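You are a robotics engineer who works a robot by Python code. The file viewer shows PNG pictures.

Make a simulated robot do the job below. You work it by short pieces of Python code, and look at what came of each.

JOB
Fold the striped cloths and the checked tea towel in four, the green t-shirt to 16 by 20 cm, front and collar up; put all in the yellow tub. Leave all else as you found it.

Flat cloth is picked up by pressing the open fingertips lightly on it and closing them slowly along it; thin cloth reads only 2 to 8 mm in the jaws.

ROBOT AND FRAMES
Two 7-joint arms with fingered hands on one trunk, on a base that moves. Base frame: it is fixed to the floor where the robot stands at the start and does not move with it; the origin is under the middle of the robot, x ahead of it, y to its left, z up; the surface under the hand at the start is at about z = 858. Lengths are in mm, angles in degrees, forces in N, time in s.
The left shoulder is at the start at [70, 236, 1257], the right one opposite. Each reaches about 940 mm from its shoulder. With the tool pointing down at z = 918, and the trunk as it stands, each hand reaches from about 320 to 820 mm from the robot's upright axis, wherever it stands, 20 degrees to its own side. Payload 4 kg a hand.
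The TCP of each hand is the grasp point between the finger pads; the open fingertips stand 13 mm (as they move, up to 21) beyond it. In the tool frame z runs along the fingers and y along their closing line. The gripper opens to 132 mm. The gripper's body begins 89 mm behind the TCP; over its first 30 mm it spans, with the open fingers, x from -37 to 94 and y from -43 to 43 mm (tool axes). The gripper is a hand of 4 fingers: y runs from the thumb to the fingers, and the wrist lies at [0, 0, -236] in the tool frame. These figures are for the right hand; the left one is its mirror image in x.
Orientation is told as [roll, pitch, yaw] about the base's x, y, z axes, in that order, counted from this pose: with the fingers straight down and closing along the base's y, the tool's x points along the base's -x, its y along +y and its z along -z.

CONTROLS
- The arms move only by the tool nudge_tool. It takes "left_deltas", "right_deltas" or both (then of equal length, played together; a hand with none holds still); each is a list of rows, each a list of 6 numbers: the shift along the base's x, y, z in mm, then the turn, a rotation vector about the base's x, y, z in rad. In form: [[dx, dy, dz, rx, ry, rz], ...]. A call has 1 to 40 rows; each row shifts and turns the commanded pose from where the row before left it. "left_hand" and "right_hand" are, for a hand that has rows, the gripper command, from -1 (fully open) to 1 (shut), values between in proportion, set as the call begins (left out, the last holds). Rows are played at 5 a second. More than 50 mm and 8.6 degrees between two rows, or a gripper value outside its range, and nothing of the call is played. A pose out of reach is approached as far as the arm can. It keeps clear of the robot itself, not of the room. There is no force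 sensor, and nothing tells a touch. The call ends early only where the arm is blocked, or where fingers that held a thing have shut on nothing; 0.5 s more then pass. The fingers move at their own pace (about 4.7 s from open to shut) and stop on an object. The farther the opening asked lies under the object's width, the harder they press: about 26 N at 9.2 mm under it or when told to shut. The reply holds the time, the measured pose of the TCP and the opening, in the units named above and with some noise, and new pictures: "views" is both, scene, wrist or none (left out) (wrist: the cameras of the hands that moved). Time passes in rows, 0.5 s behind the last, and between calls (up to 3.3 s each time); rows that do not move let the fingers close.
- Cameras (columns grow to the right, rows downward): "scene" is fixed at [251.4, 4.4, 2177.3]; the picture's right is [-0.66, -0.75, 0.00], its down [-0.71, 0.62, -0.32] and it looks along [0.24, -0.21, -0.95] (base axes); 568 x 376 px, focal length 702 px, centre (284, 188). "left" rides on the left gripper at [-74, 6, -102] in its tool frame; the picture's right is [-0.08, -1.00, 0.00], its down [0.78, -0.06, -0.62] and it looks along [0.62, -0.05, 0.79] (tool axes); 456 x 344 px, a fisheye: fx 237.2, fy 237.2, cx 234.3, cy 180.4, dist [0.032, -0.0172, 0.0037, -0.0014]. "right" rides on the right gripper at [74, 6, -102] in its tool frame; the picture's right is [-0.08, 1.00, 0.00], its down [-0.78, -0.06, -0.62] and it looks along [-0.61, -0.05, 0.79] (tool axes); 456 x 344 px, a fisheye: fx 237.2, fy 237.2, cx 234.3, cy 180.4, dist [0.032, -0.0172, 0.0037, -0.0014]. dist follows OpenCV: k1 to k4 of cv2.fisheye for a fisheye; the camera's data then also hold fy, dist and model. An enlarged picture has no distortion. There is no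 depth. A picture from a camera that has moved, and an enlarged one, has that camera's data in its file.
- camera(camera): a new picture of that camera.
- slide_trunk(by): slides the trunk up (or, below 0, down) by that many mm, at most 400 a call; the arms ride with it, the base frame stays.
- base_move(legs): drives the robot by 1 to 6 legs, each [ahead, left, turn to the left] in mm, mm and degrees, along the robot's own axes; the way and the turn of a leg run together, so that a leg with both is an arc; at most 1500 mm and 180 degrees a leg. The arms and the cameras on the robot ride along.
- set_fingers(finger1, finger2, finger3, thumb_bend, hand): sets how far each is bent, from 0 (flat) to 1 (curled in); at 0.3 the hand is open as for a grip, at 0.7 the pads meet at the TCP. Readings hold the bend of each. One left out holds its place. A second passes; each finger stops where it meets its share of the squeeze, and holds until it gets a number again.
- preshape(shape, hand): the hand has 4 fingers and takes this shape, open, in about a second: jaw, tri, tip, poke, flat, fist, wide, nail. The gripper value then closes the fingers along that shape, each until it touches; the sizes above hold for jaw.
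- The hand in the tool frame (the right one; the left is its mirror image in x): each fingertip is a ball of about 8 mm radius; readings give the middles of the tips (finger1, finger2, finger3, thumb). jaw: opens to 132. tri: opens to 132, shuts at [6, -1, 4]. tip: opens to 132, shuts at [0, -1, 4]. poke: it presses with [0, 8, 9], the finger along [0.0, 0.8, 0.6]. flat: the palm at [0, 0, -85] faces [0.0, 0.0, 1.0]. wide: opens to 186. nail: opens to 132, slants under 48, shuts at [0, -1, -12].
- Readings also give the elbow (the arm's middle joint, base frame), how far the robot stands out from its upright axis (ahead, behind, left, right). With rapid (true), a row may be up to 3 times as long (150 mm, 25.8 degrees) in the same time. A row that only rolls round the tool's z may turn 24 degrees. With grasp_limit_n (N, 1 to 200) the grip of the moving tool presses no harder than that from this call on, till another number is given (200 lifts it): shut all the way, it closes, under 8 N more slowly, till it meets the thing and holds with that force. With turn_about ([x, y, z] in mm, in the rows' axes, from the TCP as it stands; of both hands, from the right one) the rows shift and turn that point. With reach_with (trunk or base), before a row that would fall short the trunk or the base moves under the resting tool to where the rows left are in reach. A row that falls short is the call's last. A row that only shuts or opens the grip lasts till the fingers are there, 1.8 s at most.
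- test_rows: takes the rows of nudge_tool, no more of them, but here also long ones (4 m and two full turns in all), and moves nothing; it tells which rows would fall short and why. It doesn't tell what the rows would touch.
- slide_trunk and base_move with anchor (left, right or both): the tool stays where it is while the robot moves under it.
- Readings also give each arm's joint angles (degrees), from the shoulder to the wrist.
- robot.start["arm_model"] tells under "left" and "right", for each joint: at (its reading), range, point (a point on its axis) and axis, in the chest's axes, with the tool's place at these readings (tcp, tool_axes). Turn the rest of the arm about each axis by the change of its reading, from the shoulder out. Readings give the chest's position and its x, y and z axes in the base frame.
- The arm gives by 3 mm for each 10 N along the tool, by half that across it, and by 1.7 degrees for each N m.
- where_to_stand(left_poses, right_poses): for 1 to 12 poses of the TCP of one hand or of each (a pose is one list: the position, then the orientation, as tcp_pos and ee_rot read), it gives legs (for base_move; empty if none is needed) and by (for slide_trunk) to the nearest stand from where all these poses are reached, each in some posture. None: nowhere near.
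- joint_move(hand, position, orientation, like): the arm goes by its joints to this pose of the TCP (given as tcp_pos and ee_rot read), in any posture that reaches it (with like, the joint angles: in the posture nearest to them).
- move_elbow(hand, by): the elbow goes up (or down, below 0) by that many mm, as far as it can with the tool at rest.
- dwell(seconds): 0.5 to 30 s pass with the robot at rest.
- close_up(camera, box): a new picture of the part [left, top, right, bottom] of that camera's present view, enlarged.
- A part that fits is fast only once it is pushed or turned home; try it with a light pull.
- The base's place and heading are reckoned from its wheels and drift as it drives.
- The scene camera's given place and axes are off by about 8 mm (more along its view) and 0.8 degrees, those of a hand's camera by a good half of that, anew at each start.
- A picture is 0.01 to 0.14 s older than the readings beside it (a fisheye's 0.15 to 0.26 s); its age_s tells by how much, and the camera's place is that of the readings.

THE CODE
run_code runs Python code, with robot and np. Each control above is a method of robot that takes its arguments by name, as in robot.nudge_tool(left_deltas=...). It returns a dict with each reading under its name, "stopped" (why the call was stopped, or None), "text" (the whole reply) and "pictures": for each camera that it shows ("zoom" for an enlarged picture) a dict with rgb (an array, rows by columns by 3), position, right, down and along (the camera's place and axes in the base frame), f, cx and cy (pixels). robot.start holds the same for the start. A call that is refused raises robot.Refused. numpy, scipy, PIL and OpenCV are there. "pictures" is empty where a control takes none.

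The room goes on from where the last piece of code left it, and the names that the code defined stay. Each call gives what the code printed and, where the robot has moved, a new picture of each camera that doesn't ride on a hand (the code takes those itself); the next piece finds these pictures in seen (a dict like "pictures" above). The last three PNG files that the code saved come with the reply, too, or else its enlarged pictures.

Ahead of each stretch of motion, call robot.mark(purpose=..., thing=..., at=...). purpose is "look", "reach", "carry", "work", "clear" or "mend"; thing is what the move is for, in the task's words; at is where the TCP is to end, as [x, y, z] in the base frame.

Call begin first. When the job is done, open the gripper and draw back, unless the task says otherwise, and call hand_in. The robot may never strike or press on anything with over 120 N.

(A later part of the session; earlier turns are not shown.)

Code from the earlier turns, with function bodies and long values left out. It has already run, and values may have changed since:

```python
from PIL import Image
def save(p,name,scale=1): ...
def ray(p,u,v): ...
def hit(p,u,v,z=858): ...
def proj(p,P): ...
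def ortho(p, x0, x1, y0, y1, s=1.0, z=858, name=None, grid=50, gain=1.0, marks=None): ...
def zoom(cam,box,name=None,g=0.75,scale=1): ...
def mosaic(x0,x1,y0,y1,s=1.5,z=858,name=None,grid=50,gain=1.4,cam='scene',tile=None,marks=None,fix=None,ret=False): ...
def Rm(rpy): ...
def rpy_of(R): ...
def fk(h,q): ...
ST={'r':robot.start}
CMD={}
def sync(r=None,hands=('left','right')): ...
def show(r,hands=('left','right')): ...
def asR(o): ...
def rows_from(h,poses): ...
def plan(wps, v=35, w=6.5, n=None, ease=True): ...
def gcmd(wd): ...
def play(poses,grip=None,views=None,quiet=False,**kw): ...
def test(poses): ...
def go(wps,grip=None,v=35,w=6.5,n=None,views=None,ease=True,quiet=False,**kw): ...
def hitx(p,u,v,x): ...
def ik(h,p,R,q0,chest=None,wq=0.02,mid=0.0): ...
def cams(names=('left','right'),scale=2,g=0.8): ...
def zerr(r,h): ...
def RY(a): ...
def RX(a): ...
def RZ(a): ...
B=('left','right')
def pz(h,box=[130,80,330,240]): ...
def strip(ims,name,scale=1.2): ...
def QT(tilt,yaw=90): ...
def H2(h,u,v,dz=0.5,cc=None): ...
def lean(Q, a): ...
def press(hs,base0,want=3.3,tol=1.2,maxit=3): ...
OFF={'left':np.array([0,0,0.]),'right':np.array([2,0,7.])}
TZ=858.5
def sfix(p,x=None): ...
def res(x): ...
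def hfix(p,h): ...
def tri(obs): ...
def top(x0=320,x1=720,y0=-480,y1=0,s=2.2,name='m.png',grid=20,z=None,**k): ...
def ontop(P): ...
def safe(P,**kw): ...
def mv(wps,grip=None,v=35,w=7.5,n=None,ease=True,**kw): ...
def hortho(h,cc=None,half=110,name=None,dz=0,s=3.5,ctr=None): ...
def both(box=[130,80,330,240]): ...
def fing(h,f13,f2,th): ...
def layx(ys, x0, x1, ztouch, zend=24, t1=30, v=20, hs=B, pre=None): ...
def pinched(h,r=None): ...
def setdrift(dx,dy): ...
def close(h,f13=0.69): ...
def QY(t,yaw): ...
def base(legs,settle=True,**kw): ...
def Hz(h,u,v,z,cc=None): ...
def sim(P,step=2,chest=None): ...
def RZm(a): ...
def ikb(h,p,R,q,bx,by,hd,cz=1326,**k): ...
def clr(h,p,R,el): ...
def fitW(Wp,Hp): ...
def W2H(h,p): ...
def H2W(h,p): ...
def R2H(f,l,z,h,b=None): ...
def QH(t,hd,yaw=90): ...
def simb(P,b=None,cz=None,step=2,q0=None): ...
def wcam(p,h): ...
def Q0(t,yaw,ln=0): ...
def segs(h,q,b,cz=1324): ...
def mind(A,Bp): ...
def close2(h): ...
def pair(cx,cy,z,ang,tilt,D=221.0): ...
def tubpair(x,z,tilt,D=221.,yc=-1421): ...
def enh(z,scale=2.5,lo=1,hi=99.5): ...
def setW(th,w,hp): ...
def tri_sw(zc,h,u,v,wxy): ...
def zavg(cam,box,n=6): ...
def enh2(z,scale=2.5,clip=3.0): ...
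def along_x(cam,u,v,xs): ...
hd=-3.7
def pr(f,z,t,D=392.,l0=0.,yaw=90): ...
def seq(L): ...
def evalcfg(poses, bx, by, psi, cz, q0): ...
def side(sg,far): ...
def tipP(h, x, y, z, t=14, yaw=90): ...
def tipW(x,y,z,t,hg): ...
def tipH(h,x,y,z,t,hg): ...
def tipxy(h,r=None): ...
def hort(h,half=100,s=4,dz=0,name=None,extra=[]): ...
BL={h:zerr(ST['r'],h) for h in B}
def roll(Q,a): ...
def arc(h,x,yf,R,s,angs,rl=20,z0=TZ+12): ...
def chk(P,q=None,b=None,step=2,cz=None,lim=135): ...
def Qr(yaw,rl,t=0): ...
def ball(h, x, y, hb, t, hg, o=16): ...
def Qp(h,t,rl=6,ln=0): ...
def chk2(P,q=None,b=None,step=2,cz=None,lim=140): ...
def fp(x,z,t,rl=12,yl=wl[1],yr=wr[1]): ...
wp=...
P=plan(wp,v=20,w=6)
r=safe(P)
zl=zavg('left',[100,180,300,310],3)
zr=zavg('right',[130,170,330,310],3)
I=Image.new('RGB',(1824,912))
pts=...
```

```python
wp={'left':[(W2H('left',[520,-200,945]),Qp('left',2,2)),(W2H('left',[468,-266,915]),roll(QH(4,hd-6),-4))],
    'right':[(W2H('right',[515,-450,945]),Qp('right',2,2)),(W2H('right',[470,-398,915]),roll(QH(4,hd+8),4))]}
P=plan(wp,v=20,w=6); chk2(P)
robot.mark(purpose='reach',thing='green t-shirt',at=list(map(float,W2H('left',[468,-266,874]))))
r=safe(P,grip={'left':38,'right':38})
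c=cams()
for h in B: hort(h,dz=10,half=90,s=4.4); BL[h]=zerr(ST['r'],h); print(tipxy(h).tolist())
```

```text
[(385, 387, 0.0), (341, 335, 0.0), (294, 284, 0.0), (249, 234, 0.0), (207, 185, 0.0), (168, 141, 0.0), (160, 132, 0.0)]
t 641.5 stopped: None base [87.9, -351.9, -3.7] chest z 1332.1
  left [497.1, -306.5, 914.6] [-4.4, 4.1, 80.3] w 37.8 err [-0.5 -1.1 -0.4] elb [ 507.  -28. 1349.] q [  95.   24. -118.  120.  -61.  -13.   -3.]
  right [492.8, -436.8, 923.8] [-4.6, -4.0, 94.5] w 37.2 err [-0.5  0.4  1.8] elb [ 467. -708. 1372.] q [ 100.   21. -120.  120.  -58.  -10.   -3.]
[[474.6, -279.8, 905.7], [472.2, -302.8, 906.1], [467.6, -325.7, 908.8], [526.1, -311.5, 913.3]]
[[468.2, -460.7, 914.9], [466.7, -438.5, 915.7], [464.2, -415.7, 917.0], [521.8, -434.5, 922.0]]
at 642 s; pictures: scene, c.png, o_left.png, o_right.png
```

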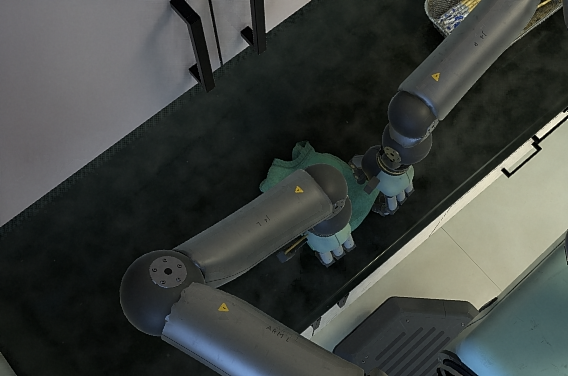

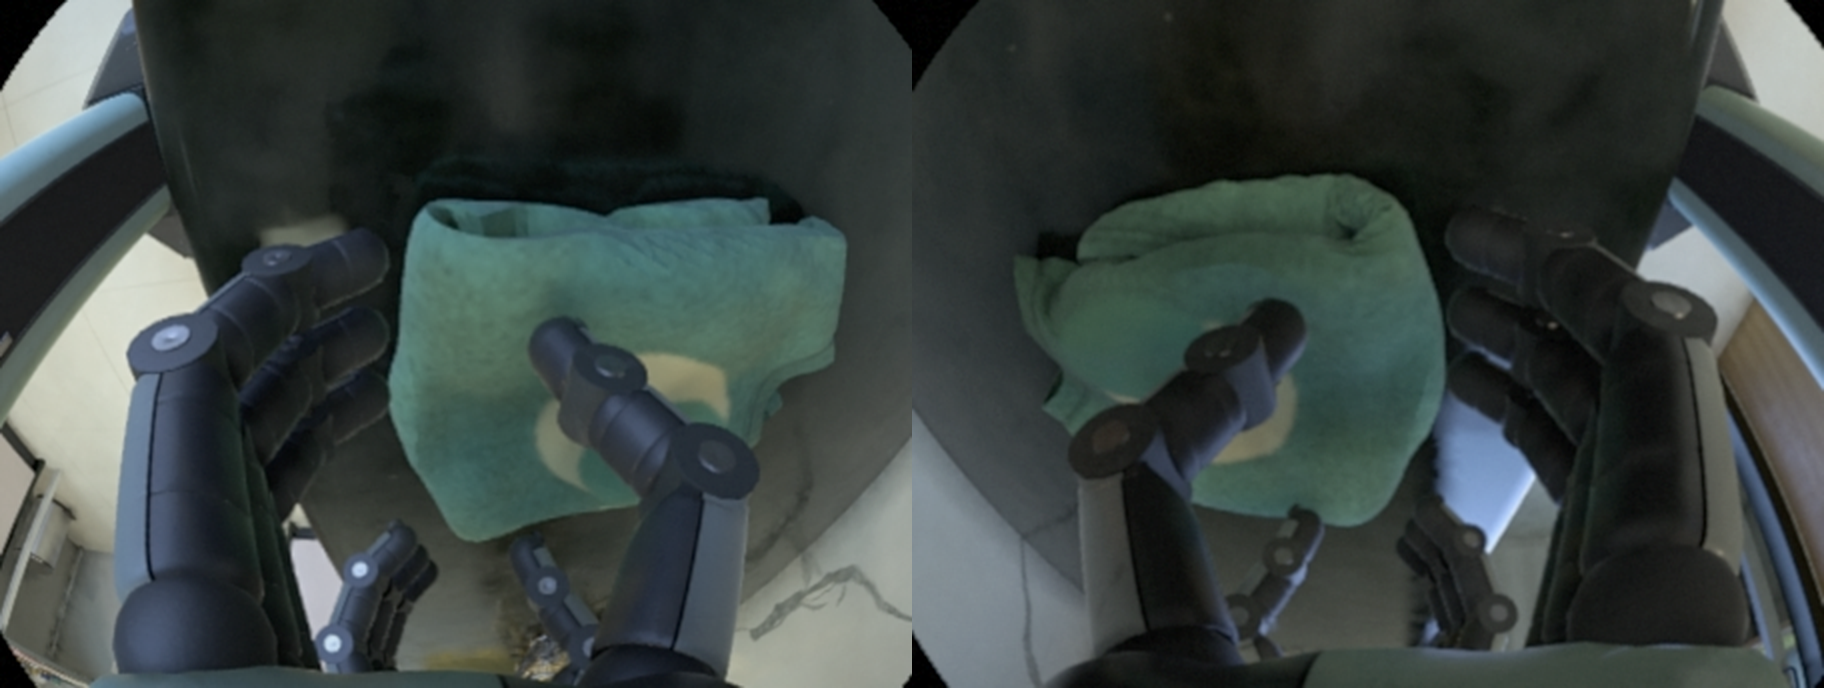

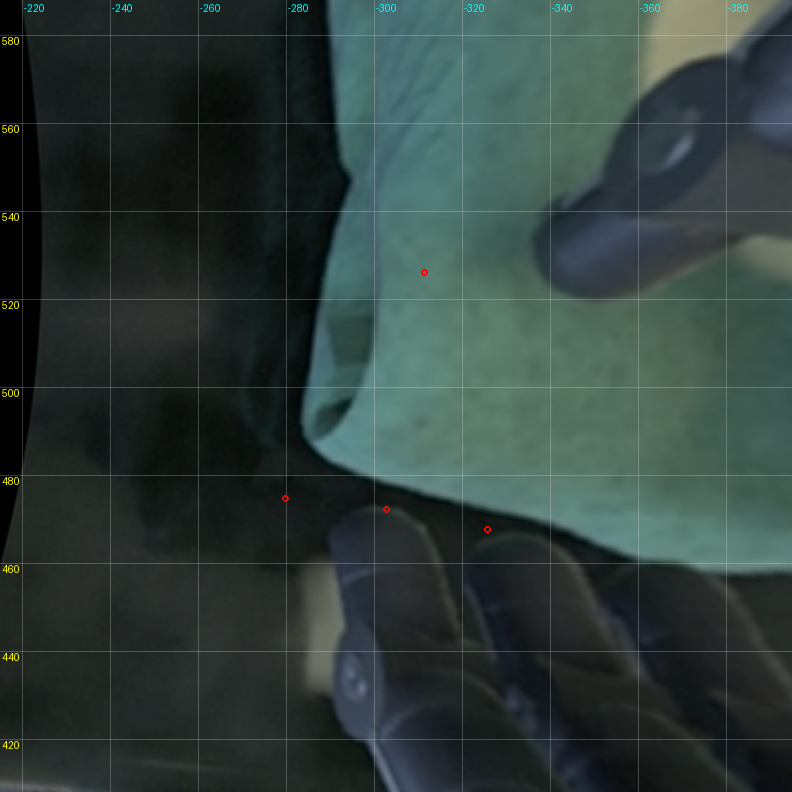

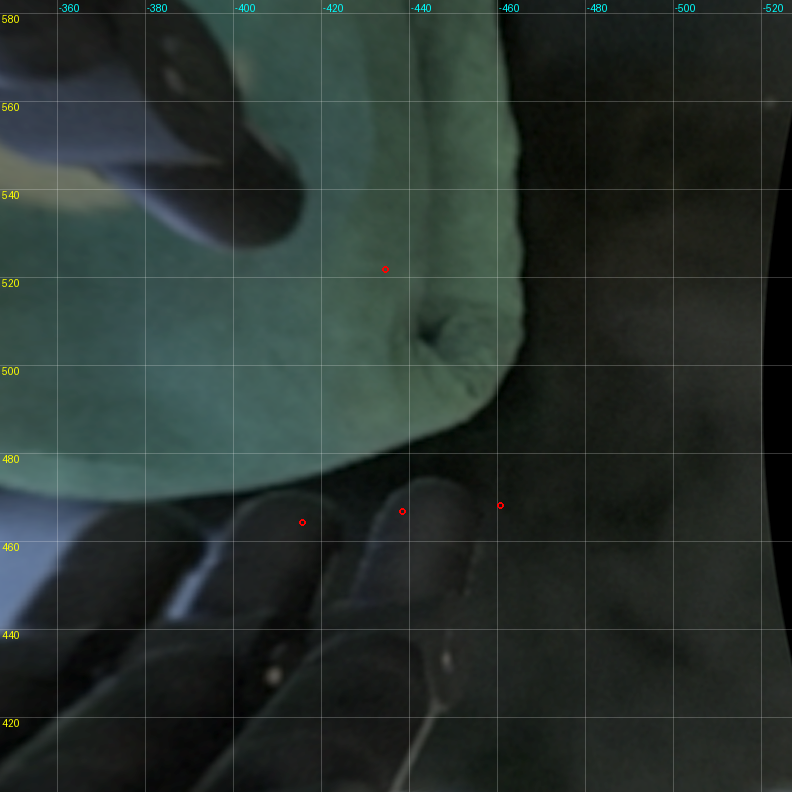

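```python
pl=CMD['left'][0]+[-4,-2,0]; pl[2]=874.5; pr_=CMD['right'][0]+[4,-1,0]; pr_[2]=880.5
r=mv({'left':[(pl+[0,0,14],None),(pl,None)],'right':[(pr_+[0,0,14],None),(pr_,None)]},v=11)
print({h:round(zerr(r,h)-BL[h],1) for h in B})
for h in B: fing(h,.63,.63,.63)
for h in B: fing(h,.68,.73,.74)
print({h:round(pinched(h),1) for h in B})
c=cams()
```

```text
t 643.2 stopped: None base [87.9, -351.9, -3.7] chest z 1333.4
  left [493.6, -308.7, 877.1] [-4.8, 4.1, 80.2] w 38.0 err [-0.  -1.3  2.6] elb [ 509.  -35. 1321.] q [  90.   22. -120.  117.  -58.  -17.   -6.]
  right [496.6, -437.9, 882.6] [-4.6, -4.0, 94.6] w 37.2 err [-0.7  0.3  2.1] elb [ 471. -702. 1344.] q [  95.   19. -124.  115.  -54.  -13.   -7.]
{'left': np.float64(3.0), 'right': np.float64(0.3)}
left 644.0 None [[-22.4, 20.6, 5.1], [0.1, 20.0, 5.4], [23.1, 19.4, 5.3], [0.2, -24.2, 3.7]] [0.63, 0.63, 0.63, 0.61] zerr 2.8
right 644.9 None [[22.7, 20.0, 5.2], [-0.2, 19.8, 6.3], [-23.3, 19.9, 5.6], [-0.7, -22.4, 4.2]] [0.63, 0.63, 0.63, 0.63] zerr 1.9
left 645.8 None [[-22.8, 12.6, 5.2], [0.2, 11.9, 4.0], [22.8, 12.7, 6.2], [0.2, -12.4, 2.4]] [0.67, 0.68, 0.67, 0.68] zerr 3.7
right 646.8 None [[23.1, 12.3, 6.4], [0.0, 12.8, 5.0], [-22.8, 12.2, 5.7], [0.1, -10.6, 3.0]] [0.67, 0.67, 0.67, 0.69] zerr 2.0
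{'left': np.float64(23.3), 'right': np.float64(23.5)}
at 647 s; pictures: scene, c.png
```

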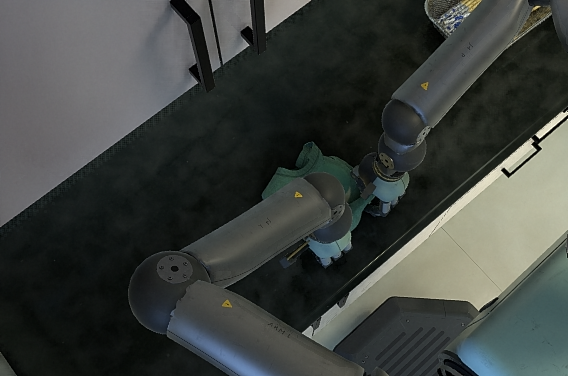

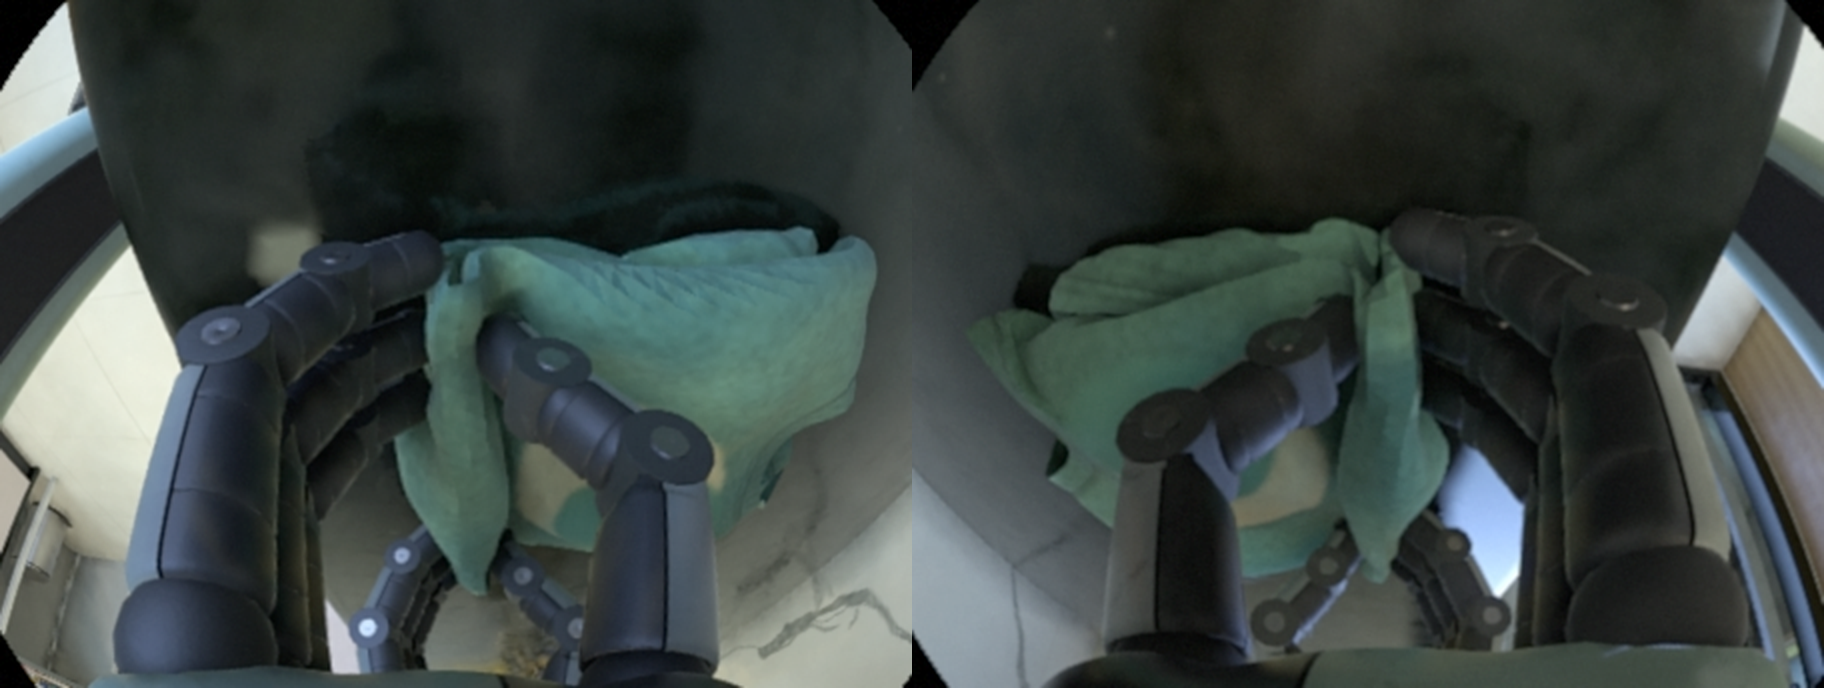

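```python
wl=H2W('left',CMD['left'][0]); wr=H2W('right',CMD['right'][0]); print(wl,wr)
def gp(x,z,t,dy=3,rl=6,dx=0): return {'left':(W2H('left',[x-3,wl[1]-dy,z]),roll(QH(t,hd-3),-rl)),'right':(W2H('right',[x+3,wr[1]+dy,z]),roll(QH(t,hd+4),rl))}
wp=seq([gp(487,945,4,1,5),gp(520,1050,7,2),gp(530,1155,12,3)])
P=plan(wp,v=20,w=5); chk2(P); simb(P,step=8)
robot.mark(purpose='carry',thing='green t-shirt',at=list(map(float,W2H('left',[445,-1330,915]))))
r=safe(P)
print({h:round(pinched(h),1) for h in B})
c=cams()
z=zoom('scene',[220,70,420,230]); enh(z,2).save('z1.png')
```

```text
[ 464.1 -268.2  874.5] [ 474.1 -398.7  873.5]
[(160, 130, 0.0), (161, 129, 0.0), (163, 128, 0.0), (165, 127, 0.0), (167, 126, 0.0), (167, 126, 0.0), (167, 125, 0.0), (166, 124, 0.0)]
left [ 537 -312 1013] [ 105   27 -110  120  -66   -1   -1] 0.0 elbW [ 445   30 1407] wtopW [ 473 -235 1339]
left [ 556 -314 1155] [ 120   29 -101  122  -74   12    2] 0.0 elbW [ 408   42 1487] wtopW [ 458 -233 1475]
right [ 537 -439 1020] [ 109   25 -114  119  -62    2   -1] 0.0 elbW [ 440 -690 1424] wtopW [ 479 -431 1339]
right [ 556 -439 1162] [ 124   28 -105  120  -69   14    1] 0.0 elbW [ 397 -706 1502] wtopW [ 464 -434 1475]
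t 651.2 stopped: None base [87.9, -351.9, -3.7] chest z 1330.8
  left [556.5, -314.5, 1154.8] [-12.0, 6.0, 83.6] w 17.6 err [ 0.3 -0.2 -0.2] elb [ 447.    4. 1505.] q [ 124.   29. -105.  123.  -70.   14.    4.]
  right [556.3, -438.4, 1163.7] [-12.1, -5.9, 90.3] w 17.2 err [-0.   0.5  1.7] elb [ 400. -741. 1509.] q [ 125.   28. -104.  120.  -70.   15.    1.]
{'left': np.float64(22.1), 'right': np.float64(23.5)}
at 652 s; pictures: scene, c.png, z1.png
```

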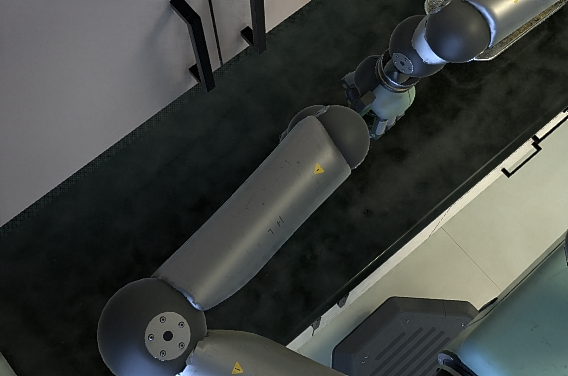

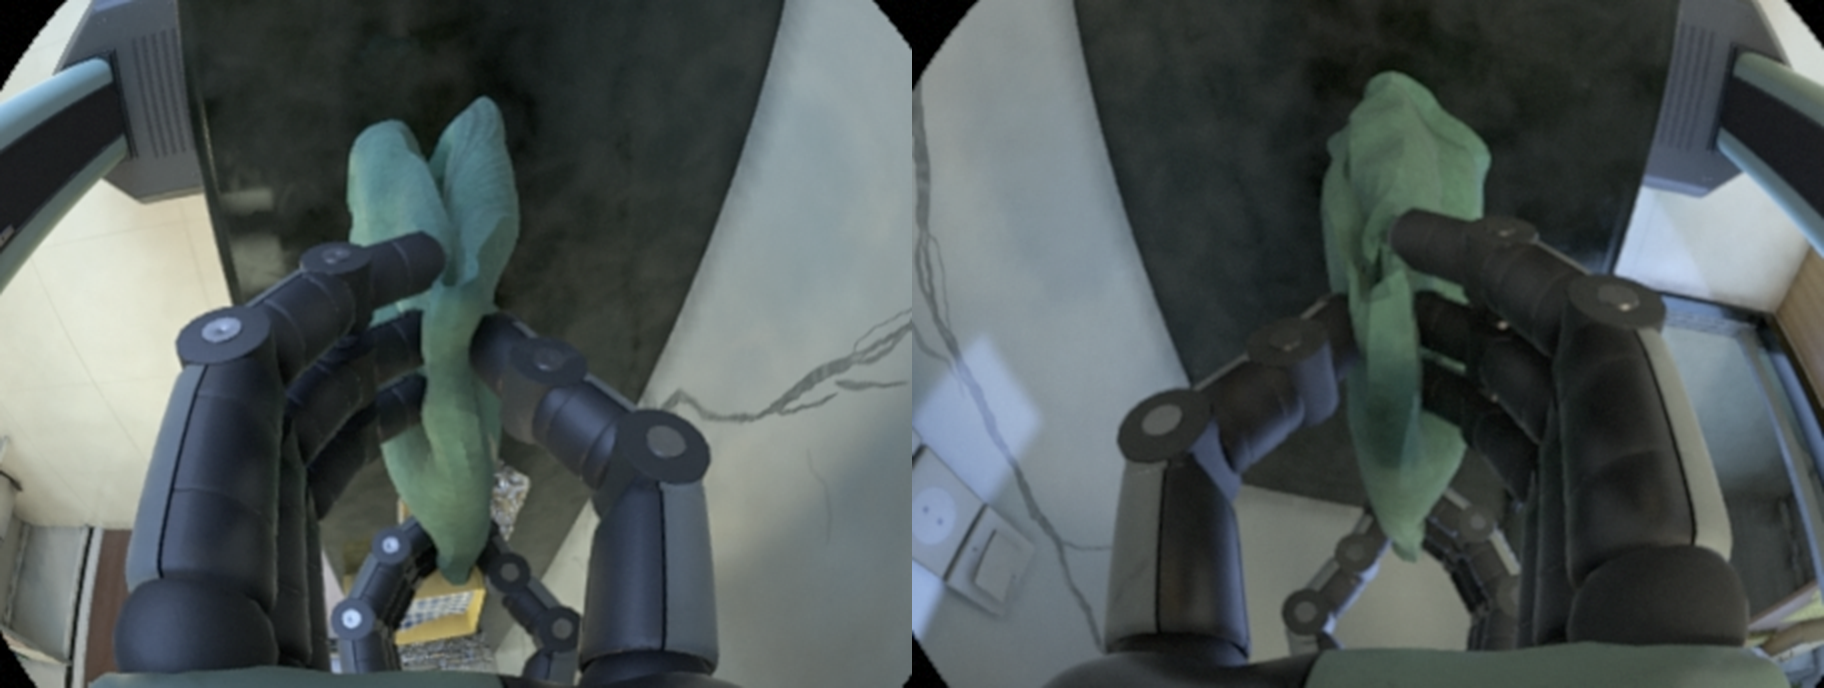

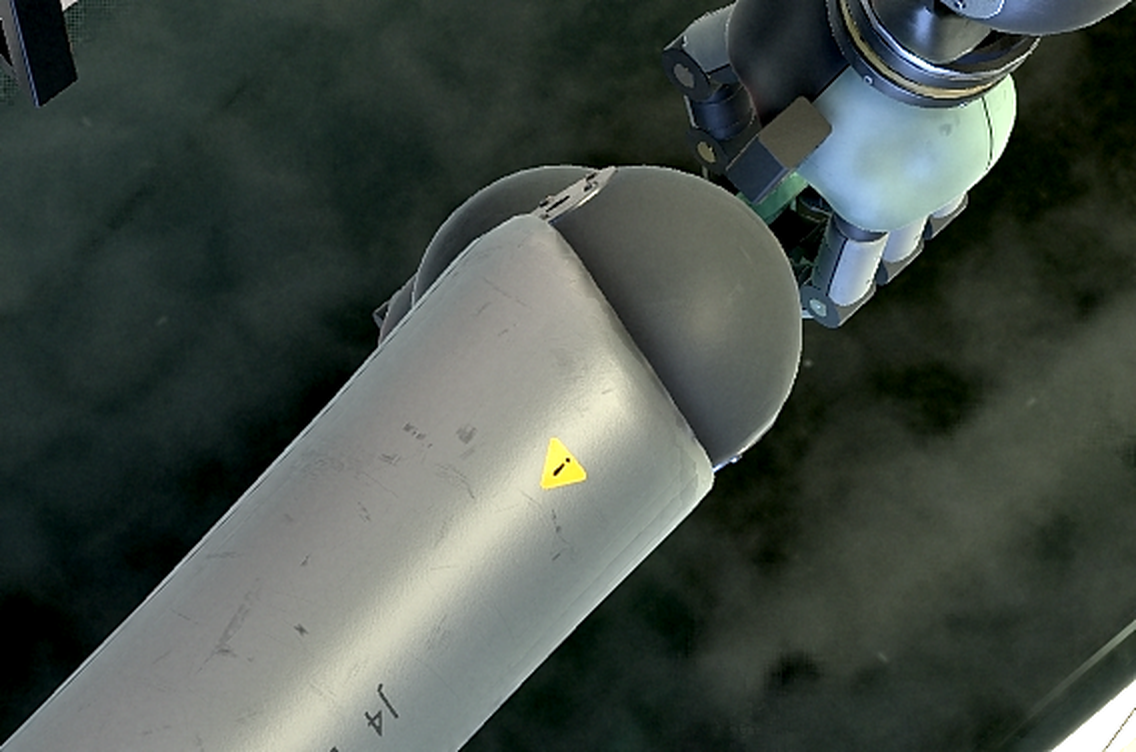

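```python
robot.mark(purpose='carry',thing='green t-shirt',at=[440,-1350,915])
r=base([[-48,-935,0]])
print({h:round(pinched(h),1) for h in B})
c=cams()
```

```text
t 657.5 stopped: None base [-17.0, -1266.2, -4.3] chest z 1331.0
  left [452.9, -1235.9, 1154.7] [-12.6, 6.0, 82.8] w 17.6 err [0. 0. 0.] elb [ 348. -916. 1505.] q [ 125.   29. -105.  124.  -70.   13.    4.]
  right [451.5, -1360.4, 1163.6] [-12.4, -6.0, 89.7] w 17.2 err [0. 0. 0.] elb [  291. -1663.  1509.] q [ 125.   28. -104.  121.  -70.   15.    2.]
{'left': np.float64(22.1), 'right': np.float64(23.5)}
at 658 s; pictures: scene, c.png
```

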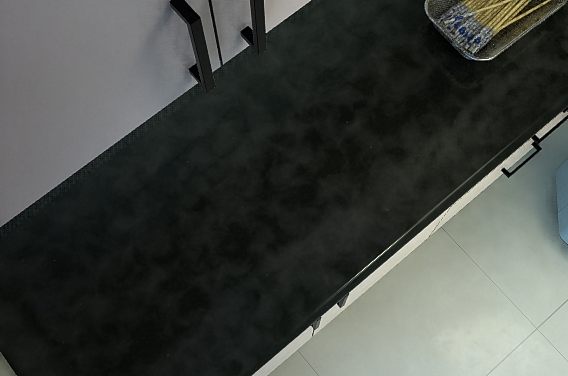

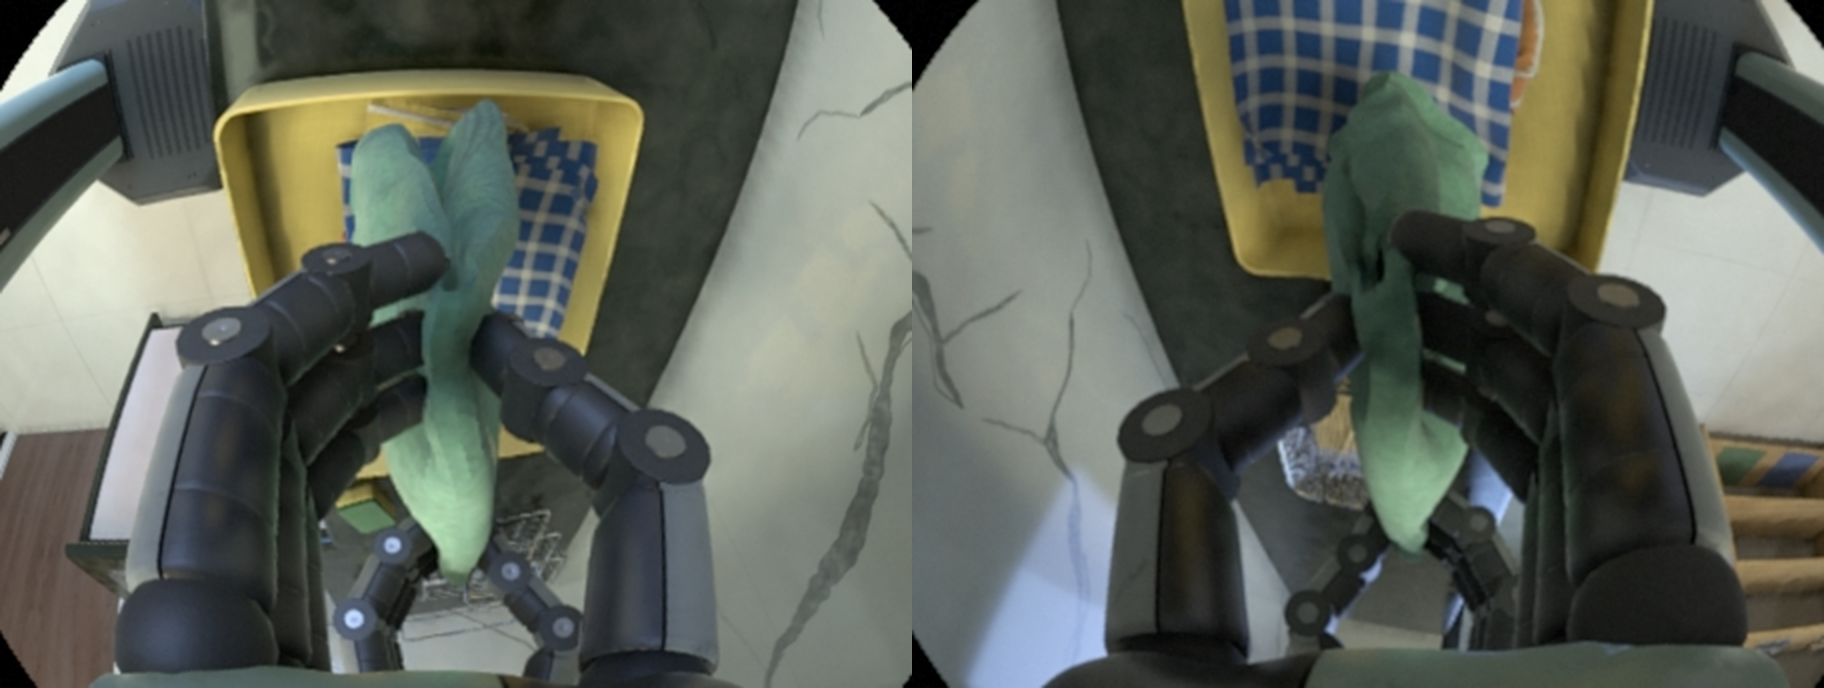

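```python
hd=-4.3
I=Image.new('RGB',(1900,1280))
for j,zz in enumerate((940,882)):
    for i,h in enumerate(B):
        ortho(c[h],280,700,-1700,-1100,1.5,z=zz+OFF[h][2],name='t.png',grid=50,gain=1.3)
        I.paste(Image.open('t.png'),(i*950,j*640))
I.save('o.png')
import os; os.remove('t.png')
print(OFF)
```

```text
{'left': array([ 17., -33.,   0.]), 'right': array([ 19., -33.,   7.])}
at 658 s; pictures: o.png
```

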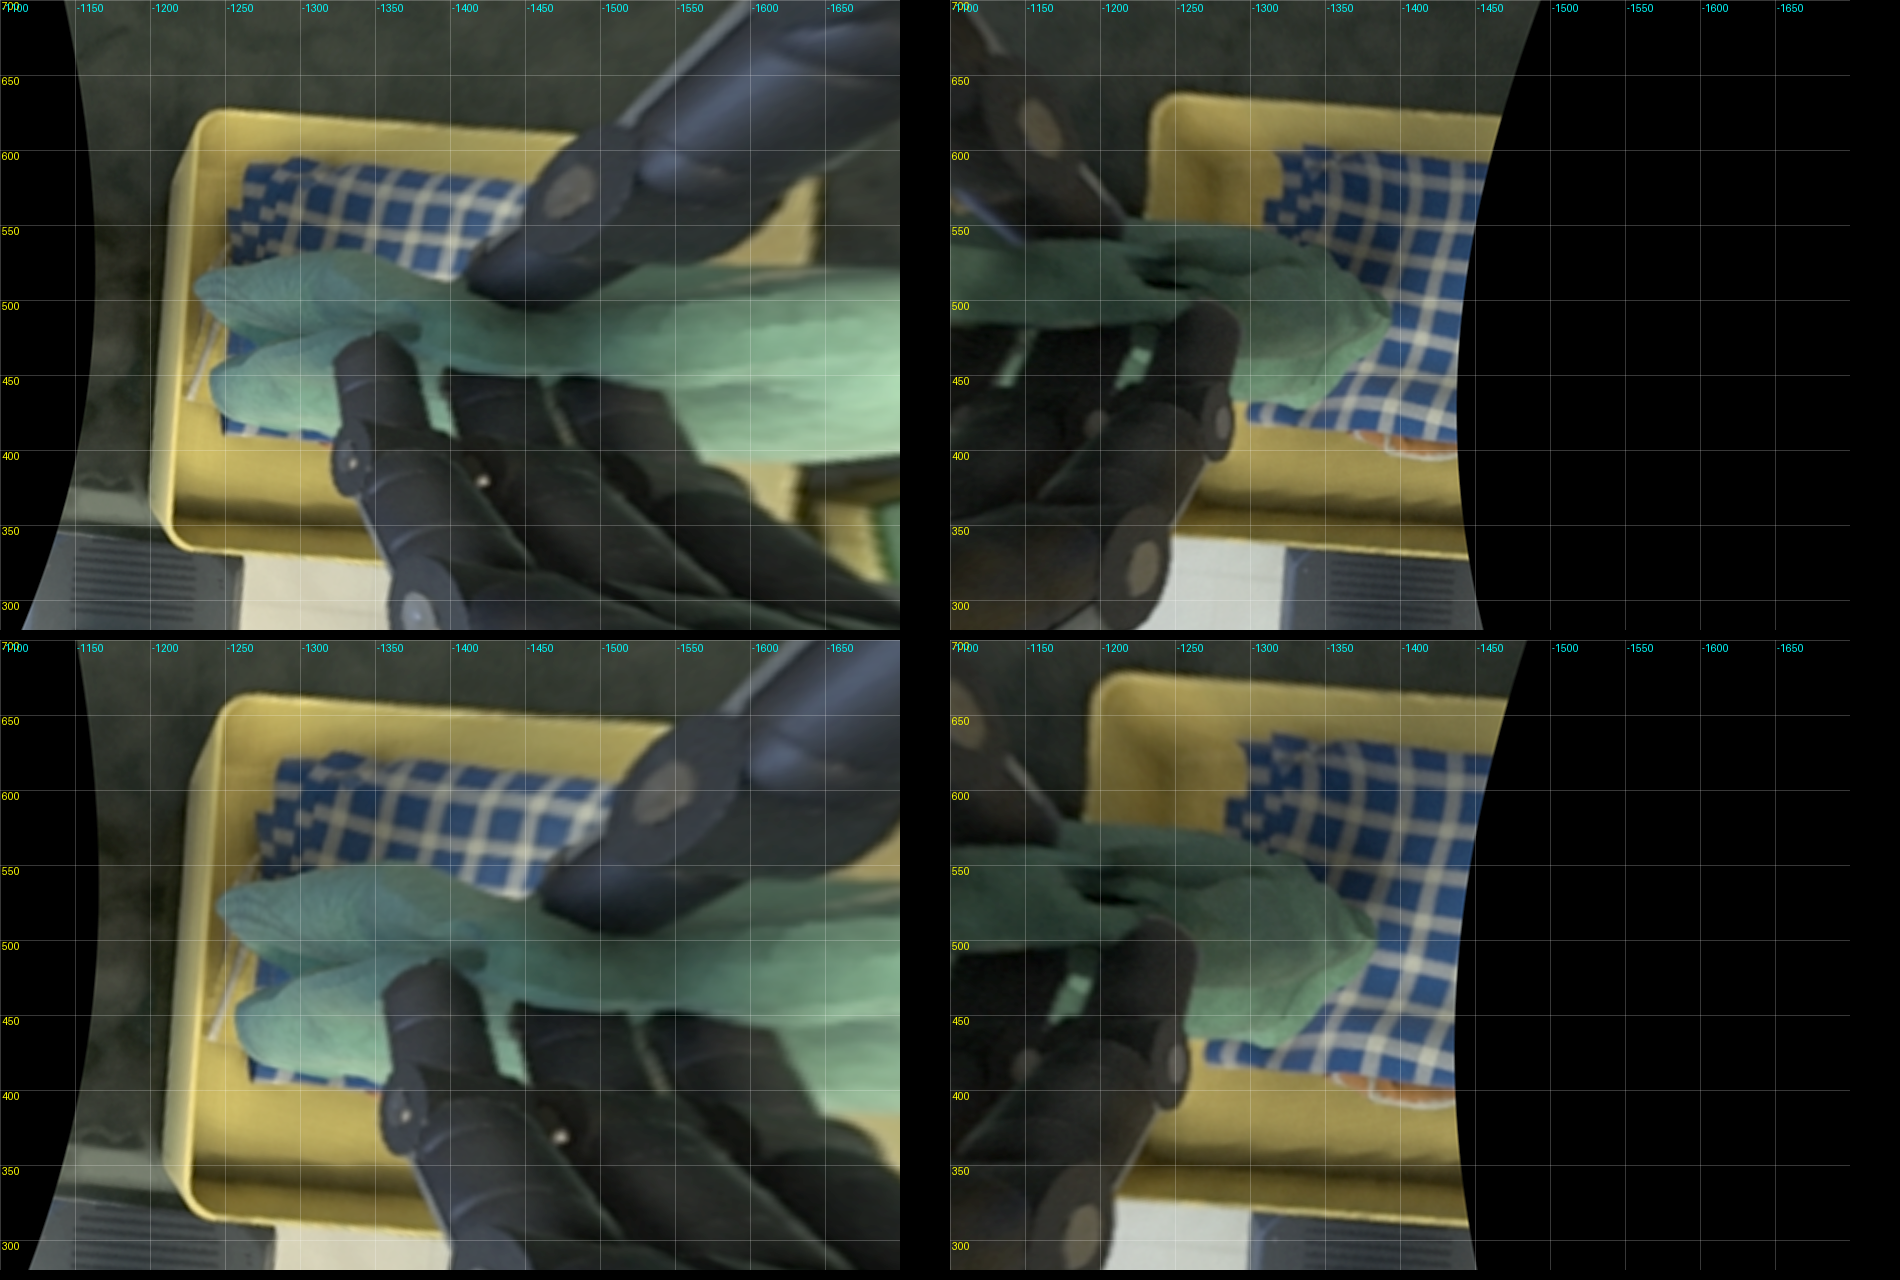

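```python
b=ST['r']['robot x, y, heading']
def inR(p): return RZm(-b[2])@(np.array(p)-[b[0],b[1],0])
print(inR(CMD['left'][0]),inR(CMD['right'][0]))
D0=inR(CMD['left'][0])[1]-inR(CMD['right'][0])[1]; dF=inR(CMD['left'][0])[0]-inR(CMD['right'][0])[0]
def tp(f,l,z,t,D=None,rl=7):
    D=D or D0
    return {'left':(R2H(f+dF/2,l+D/2,z,'left'),roll(QH(t,hd-3),-rl)),'right':(R2H(f-dF/2,l-D/2,z,'right'),roll(QH(t,hd+4),rl))}
wp=seq([tp(540,-80,1135,13),tp(606,-112,1075,14),tp(585,-114,1035,14),tp(510,-114,960,15),tp(447,-114,915,15)])
P=plan(wp,v=18,w=5); q=chk2(P); test(P)
for i in range(0,len(P['left']),4): print([np.round(P[h][i][0]-P[h][i][1][:,2]*370).tolist() for h in B])
print({h:np.round(q[h]) for h in B})
```

```text
[ 466.30543882   65.44721328 1154.7       ] [ 474.24423112  -58.80730606 1163.6       ]
[(168, 124, 0.0), (170, 124, 0.0), (172, 124, 0.0), (173, 124, 0.0), (173, 124, 0.0), (173, 124, 0.0), (173, 124, 0.0), (173, 124, 0.0), (173, 124, 0.0), (173, 124, 0.0), (173, 124, 0.0), (173, 124, 0.0), (173, 124, 0.0)]
every row is in reach
[[381.0, -1195.0, 1514.0], [375.0, -1405.0, 1523.0]]
[[417.0, -1250.0, 1502.0], [409.0, -1468.0, 1510.0]]
[[463.0, -1288.0, 1475.0], [454.0, -1511.0, 1482.0]]
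[[492.0, -1306.0, 1421.0], [483.0, -1529.0, 1428.0]]
[[447.0, -1305.0, 1362.0], [439.0, -1528.0, 1369.0]]
[[390.0, -1300.0, 1313.0], [382.0, -1523.0, 1320.0]]
[[335.0, -1296.0, 1273.0], [327.0, -1519.0, 1280.0]]
{'left': array([  97.,    3., -120.,  108.,  -56.,  -18.,   11.]), 'right': array([ 100.,   46., -126.,  126.,  -49.,  -23.,  -22.])}
at 658 s; pictures: scene
```

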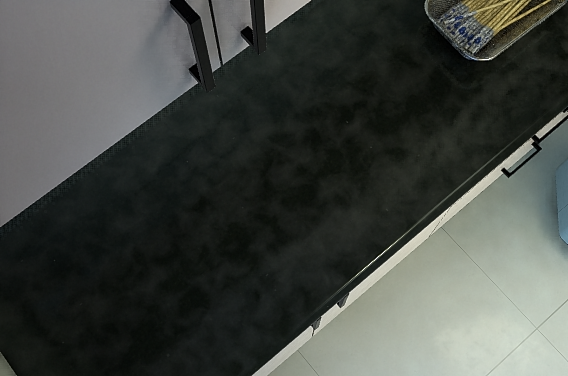

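```python
robot.mark(purpose='carry',thing='green t-shirt',at=list(map(float,wp['left'][-1][0])))
k=[i for i,(p,R) in enumerate(P['left']) if p[2]<1000][0]
r=safe({h:P[h][:k] for h in B})
c=cams()
```

```text
t 662.2 stopped: None base [-17.0, -1266.4, -4.3] chest z 1331.8
  left [533.9, -1360.6, 1006.5] [-14.6, 7.1, 82.5] w 17.6 err [-1.3 -0.2 -0.1] elb [  409. -1054.  1416.] q [ 106.    6. -115.   95.  -58.   -0.   -3.]
  right [533.1, -1486.0, 1014.6] [-14.8, -7.1, 90.0] w 17.2 err [-0.7 -1.1  1. ] elb [  287. -1734.  1411.] q [ 110.   41. -120.  110.  -56.   -2.  -26.]
at 662 s; pictures: scene, c.png
```

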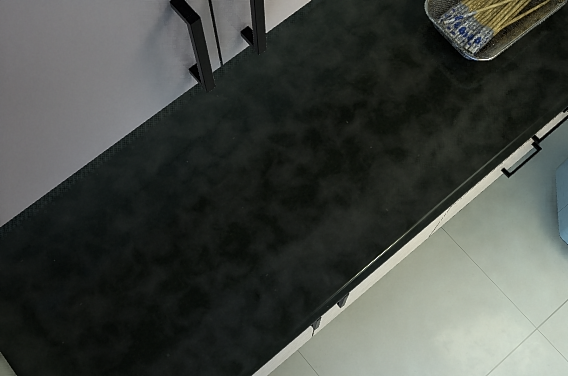

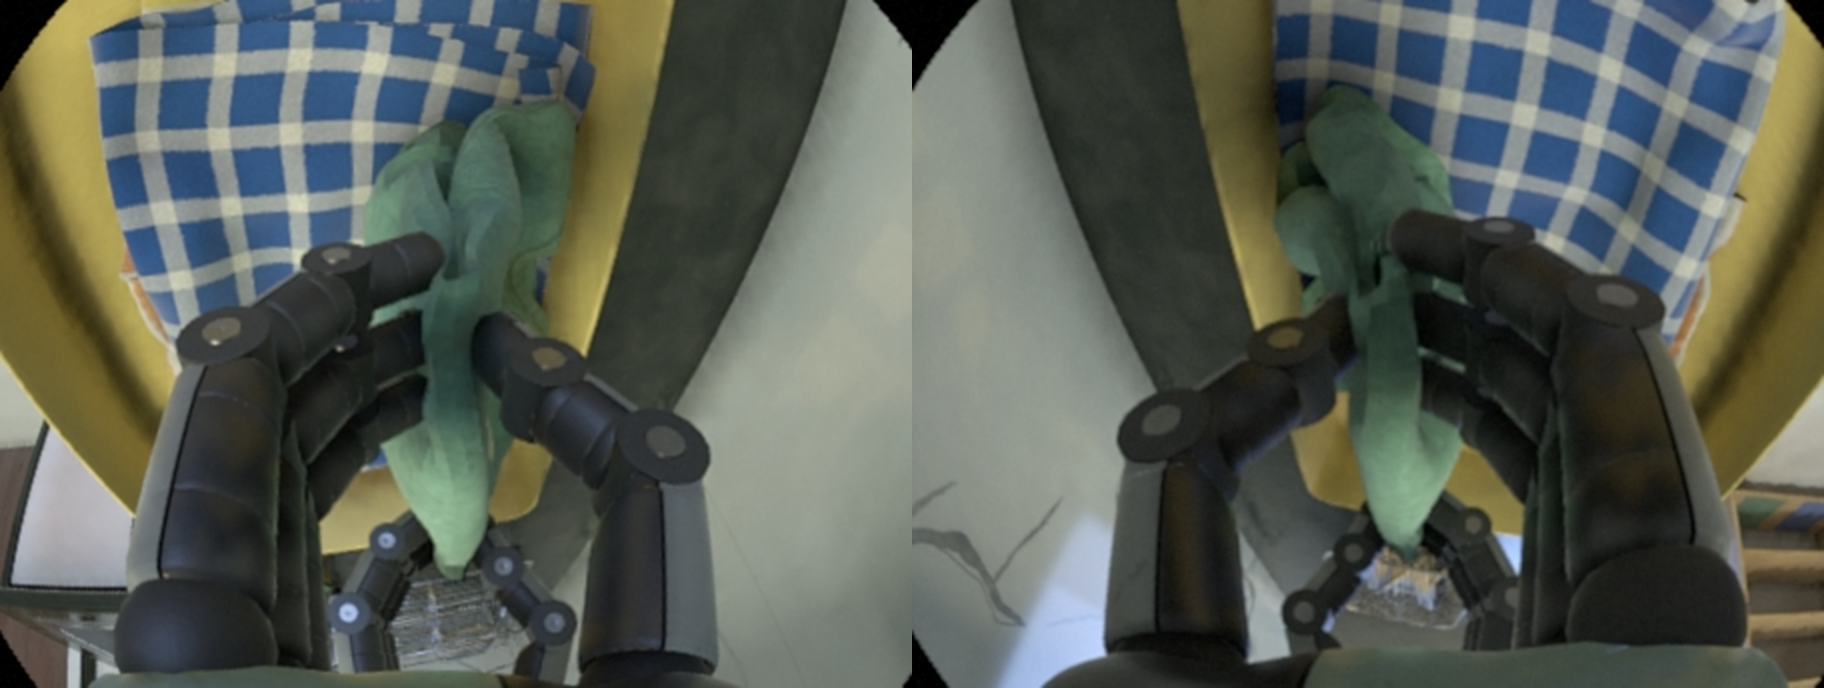

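```python
r=safe({h:P[h][k:] for h in B})
c=cams()
I=Image.new('RGB',(1700,760))
for i,h in enumerate(B):
    ortho(c[h],320,660,-1610,-1230,2.2,z=900+OFF[h][2],name='t.png',grid=20,gain=1.3); I.paste(Image.open('t.png'),(i*850,0))
I.save('o.png'); os.remove('t.png')
```

```text
t 664.5 stopped: None base [-17.0, -1266.4, -4.3] chest z 1330.2
  left [419.9, -1351.3, 915.8] [-15.4, 6.9, 82.8] w 17.6 err [-1.  -0.2  0.8] elb [  416. -1072.  1361.] q [  98.    3. -119.  110.  -57.  -19.   12.]
  right [418.9, -1476.4, 923.0] [-15.6, -7.0, 89.8] w 17.0 err [-0.6 -0.8  1. ] elb [  277. -1756.  1360.] q [ 100.   45. -126.  127.  -50.  -23.  -20.]
at 665 s; pictures: scene, c.png, o.png
```

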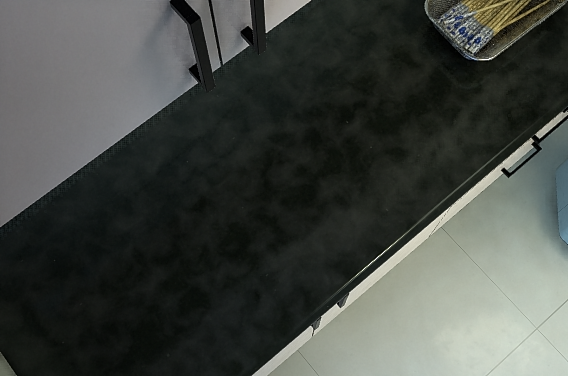

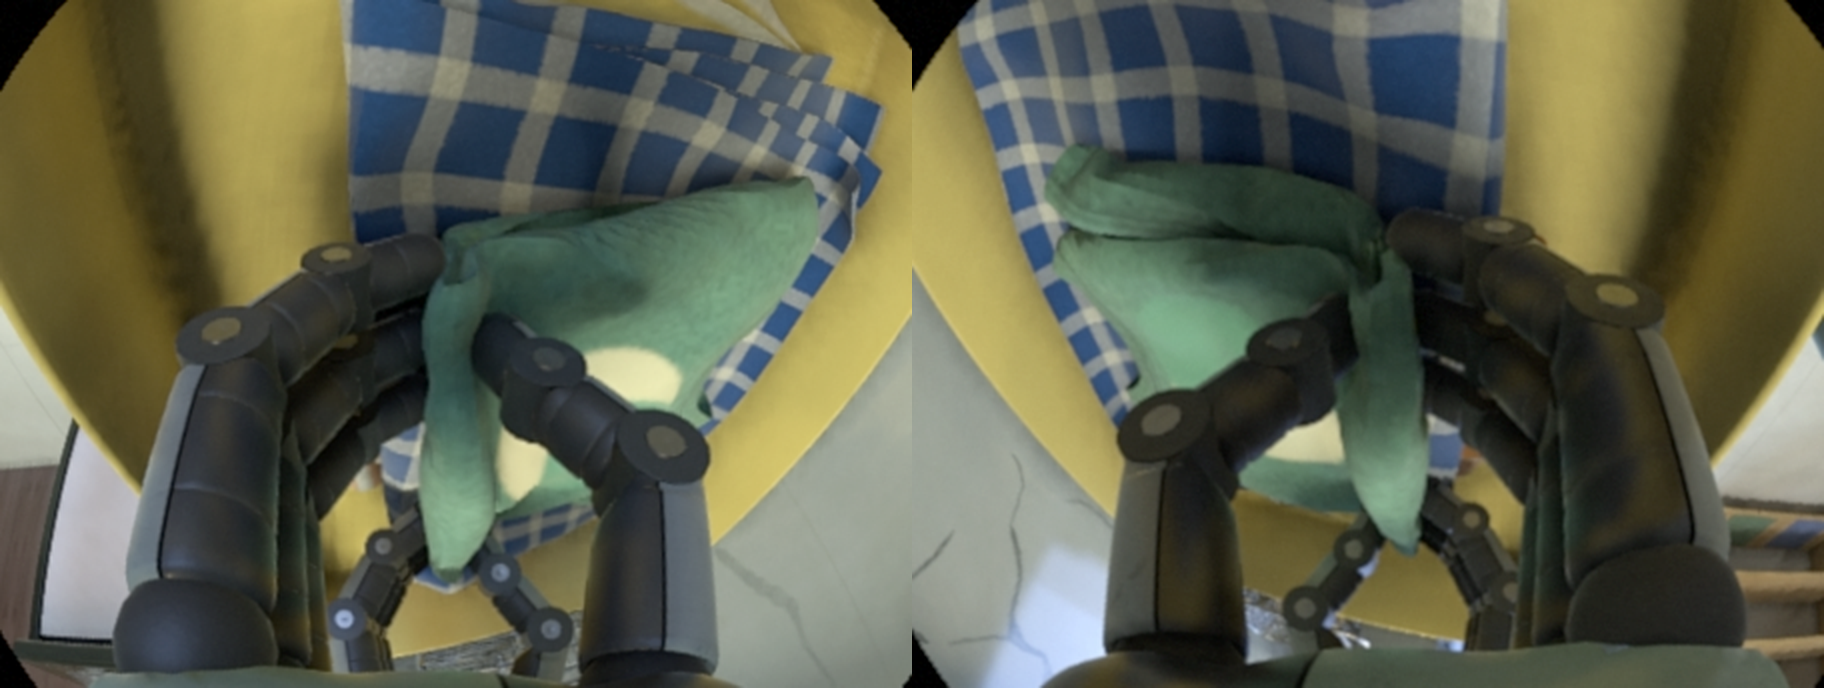

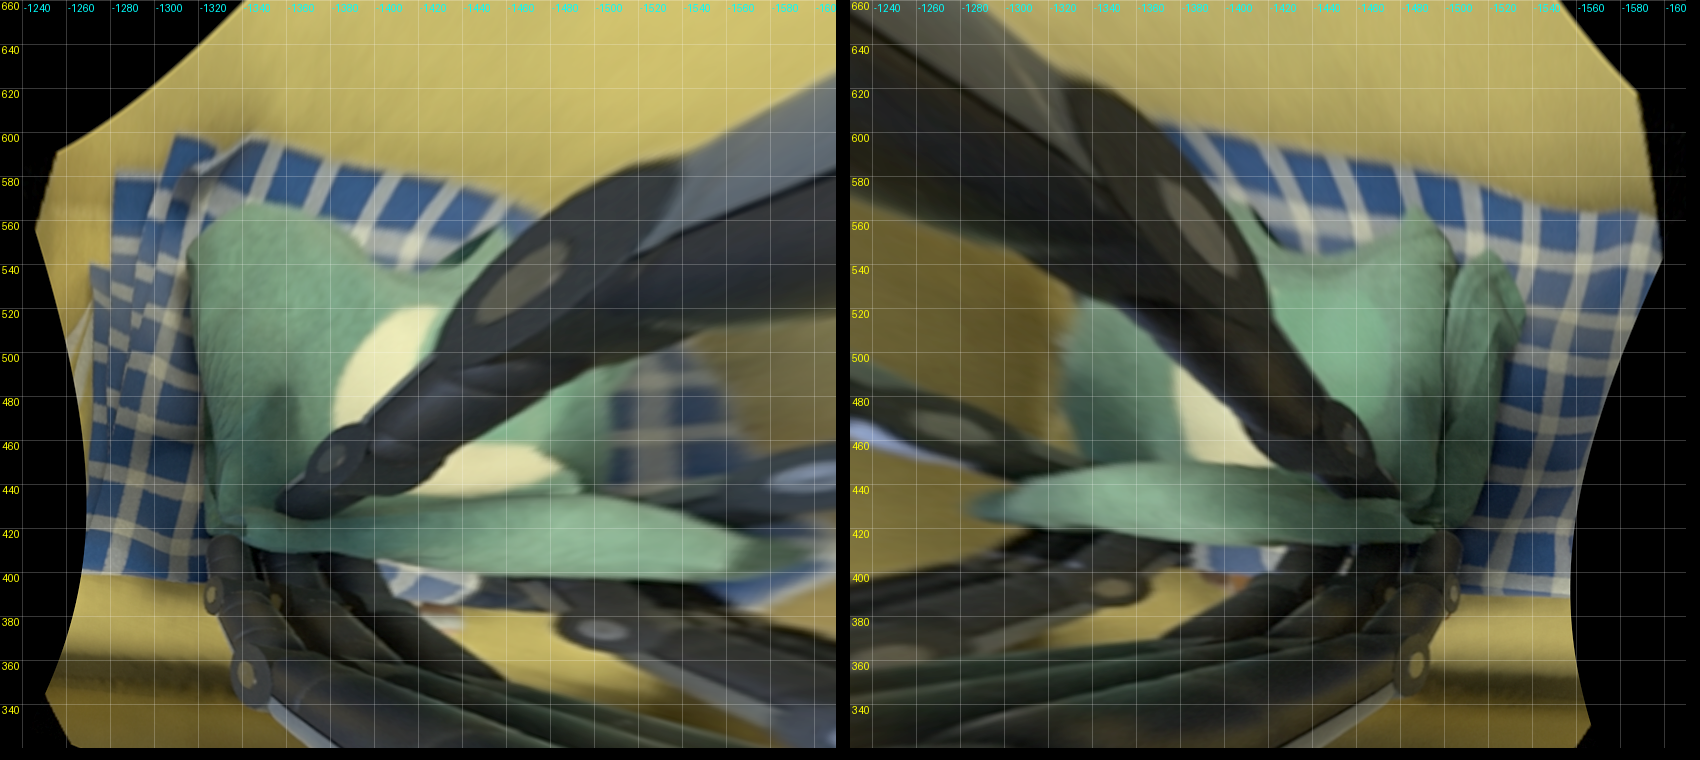

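```python
zl=zavg('left',[300,70,440,250],3); zr=zavg('right',[50,60,190,240],3)
I=Image.new('RGB',(1824,912)); I.paste(Image.fromarray((255*(zl['rgb']/255)**.75).astype(np.uint8)).resize((912,912),Image.LANCZOS),(0,0)); I.paste(Image.fromarray((255*(zr['rgb']/255)**.7).astype(np.uint8)).resize((912,912),Image.LANCZOS),(912,0)); I.save('z1.png')
```

```text
at 665 s; pictures: z1.png
```

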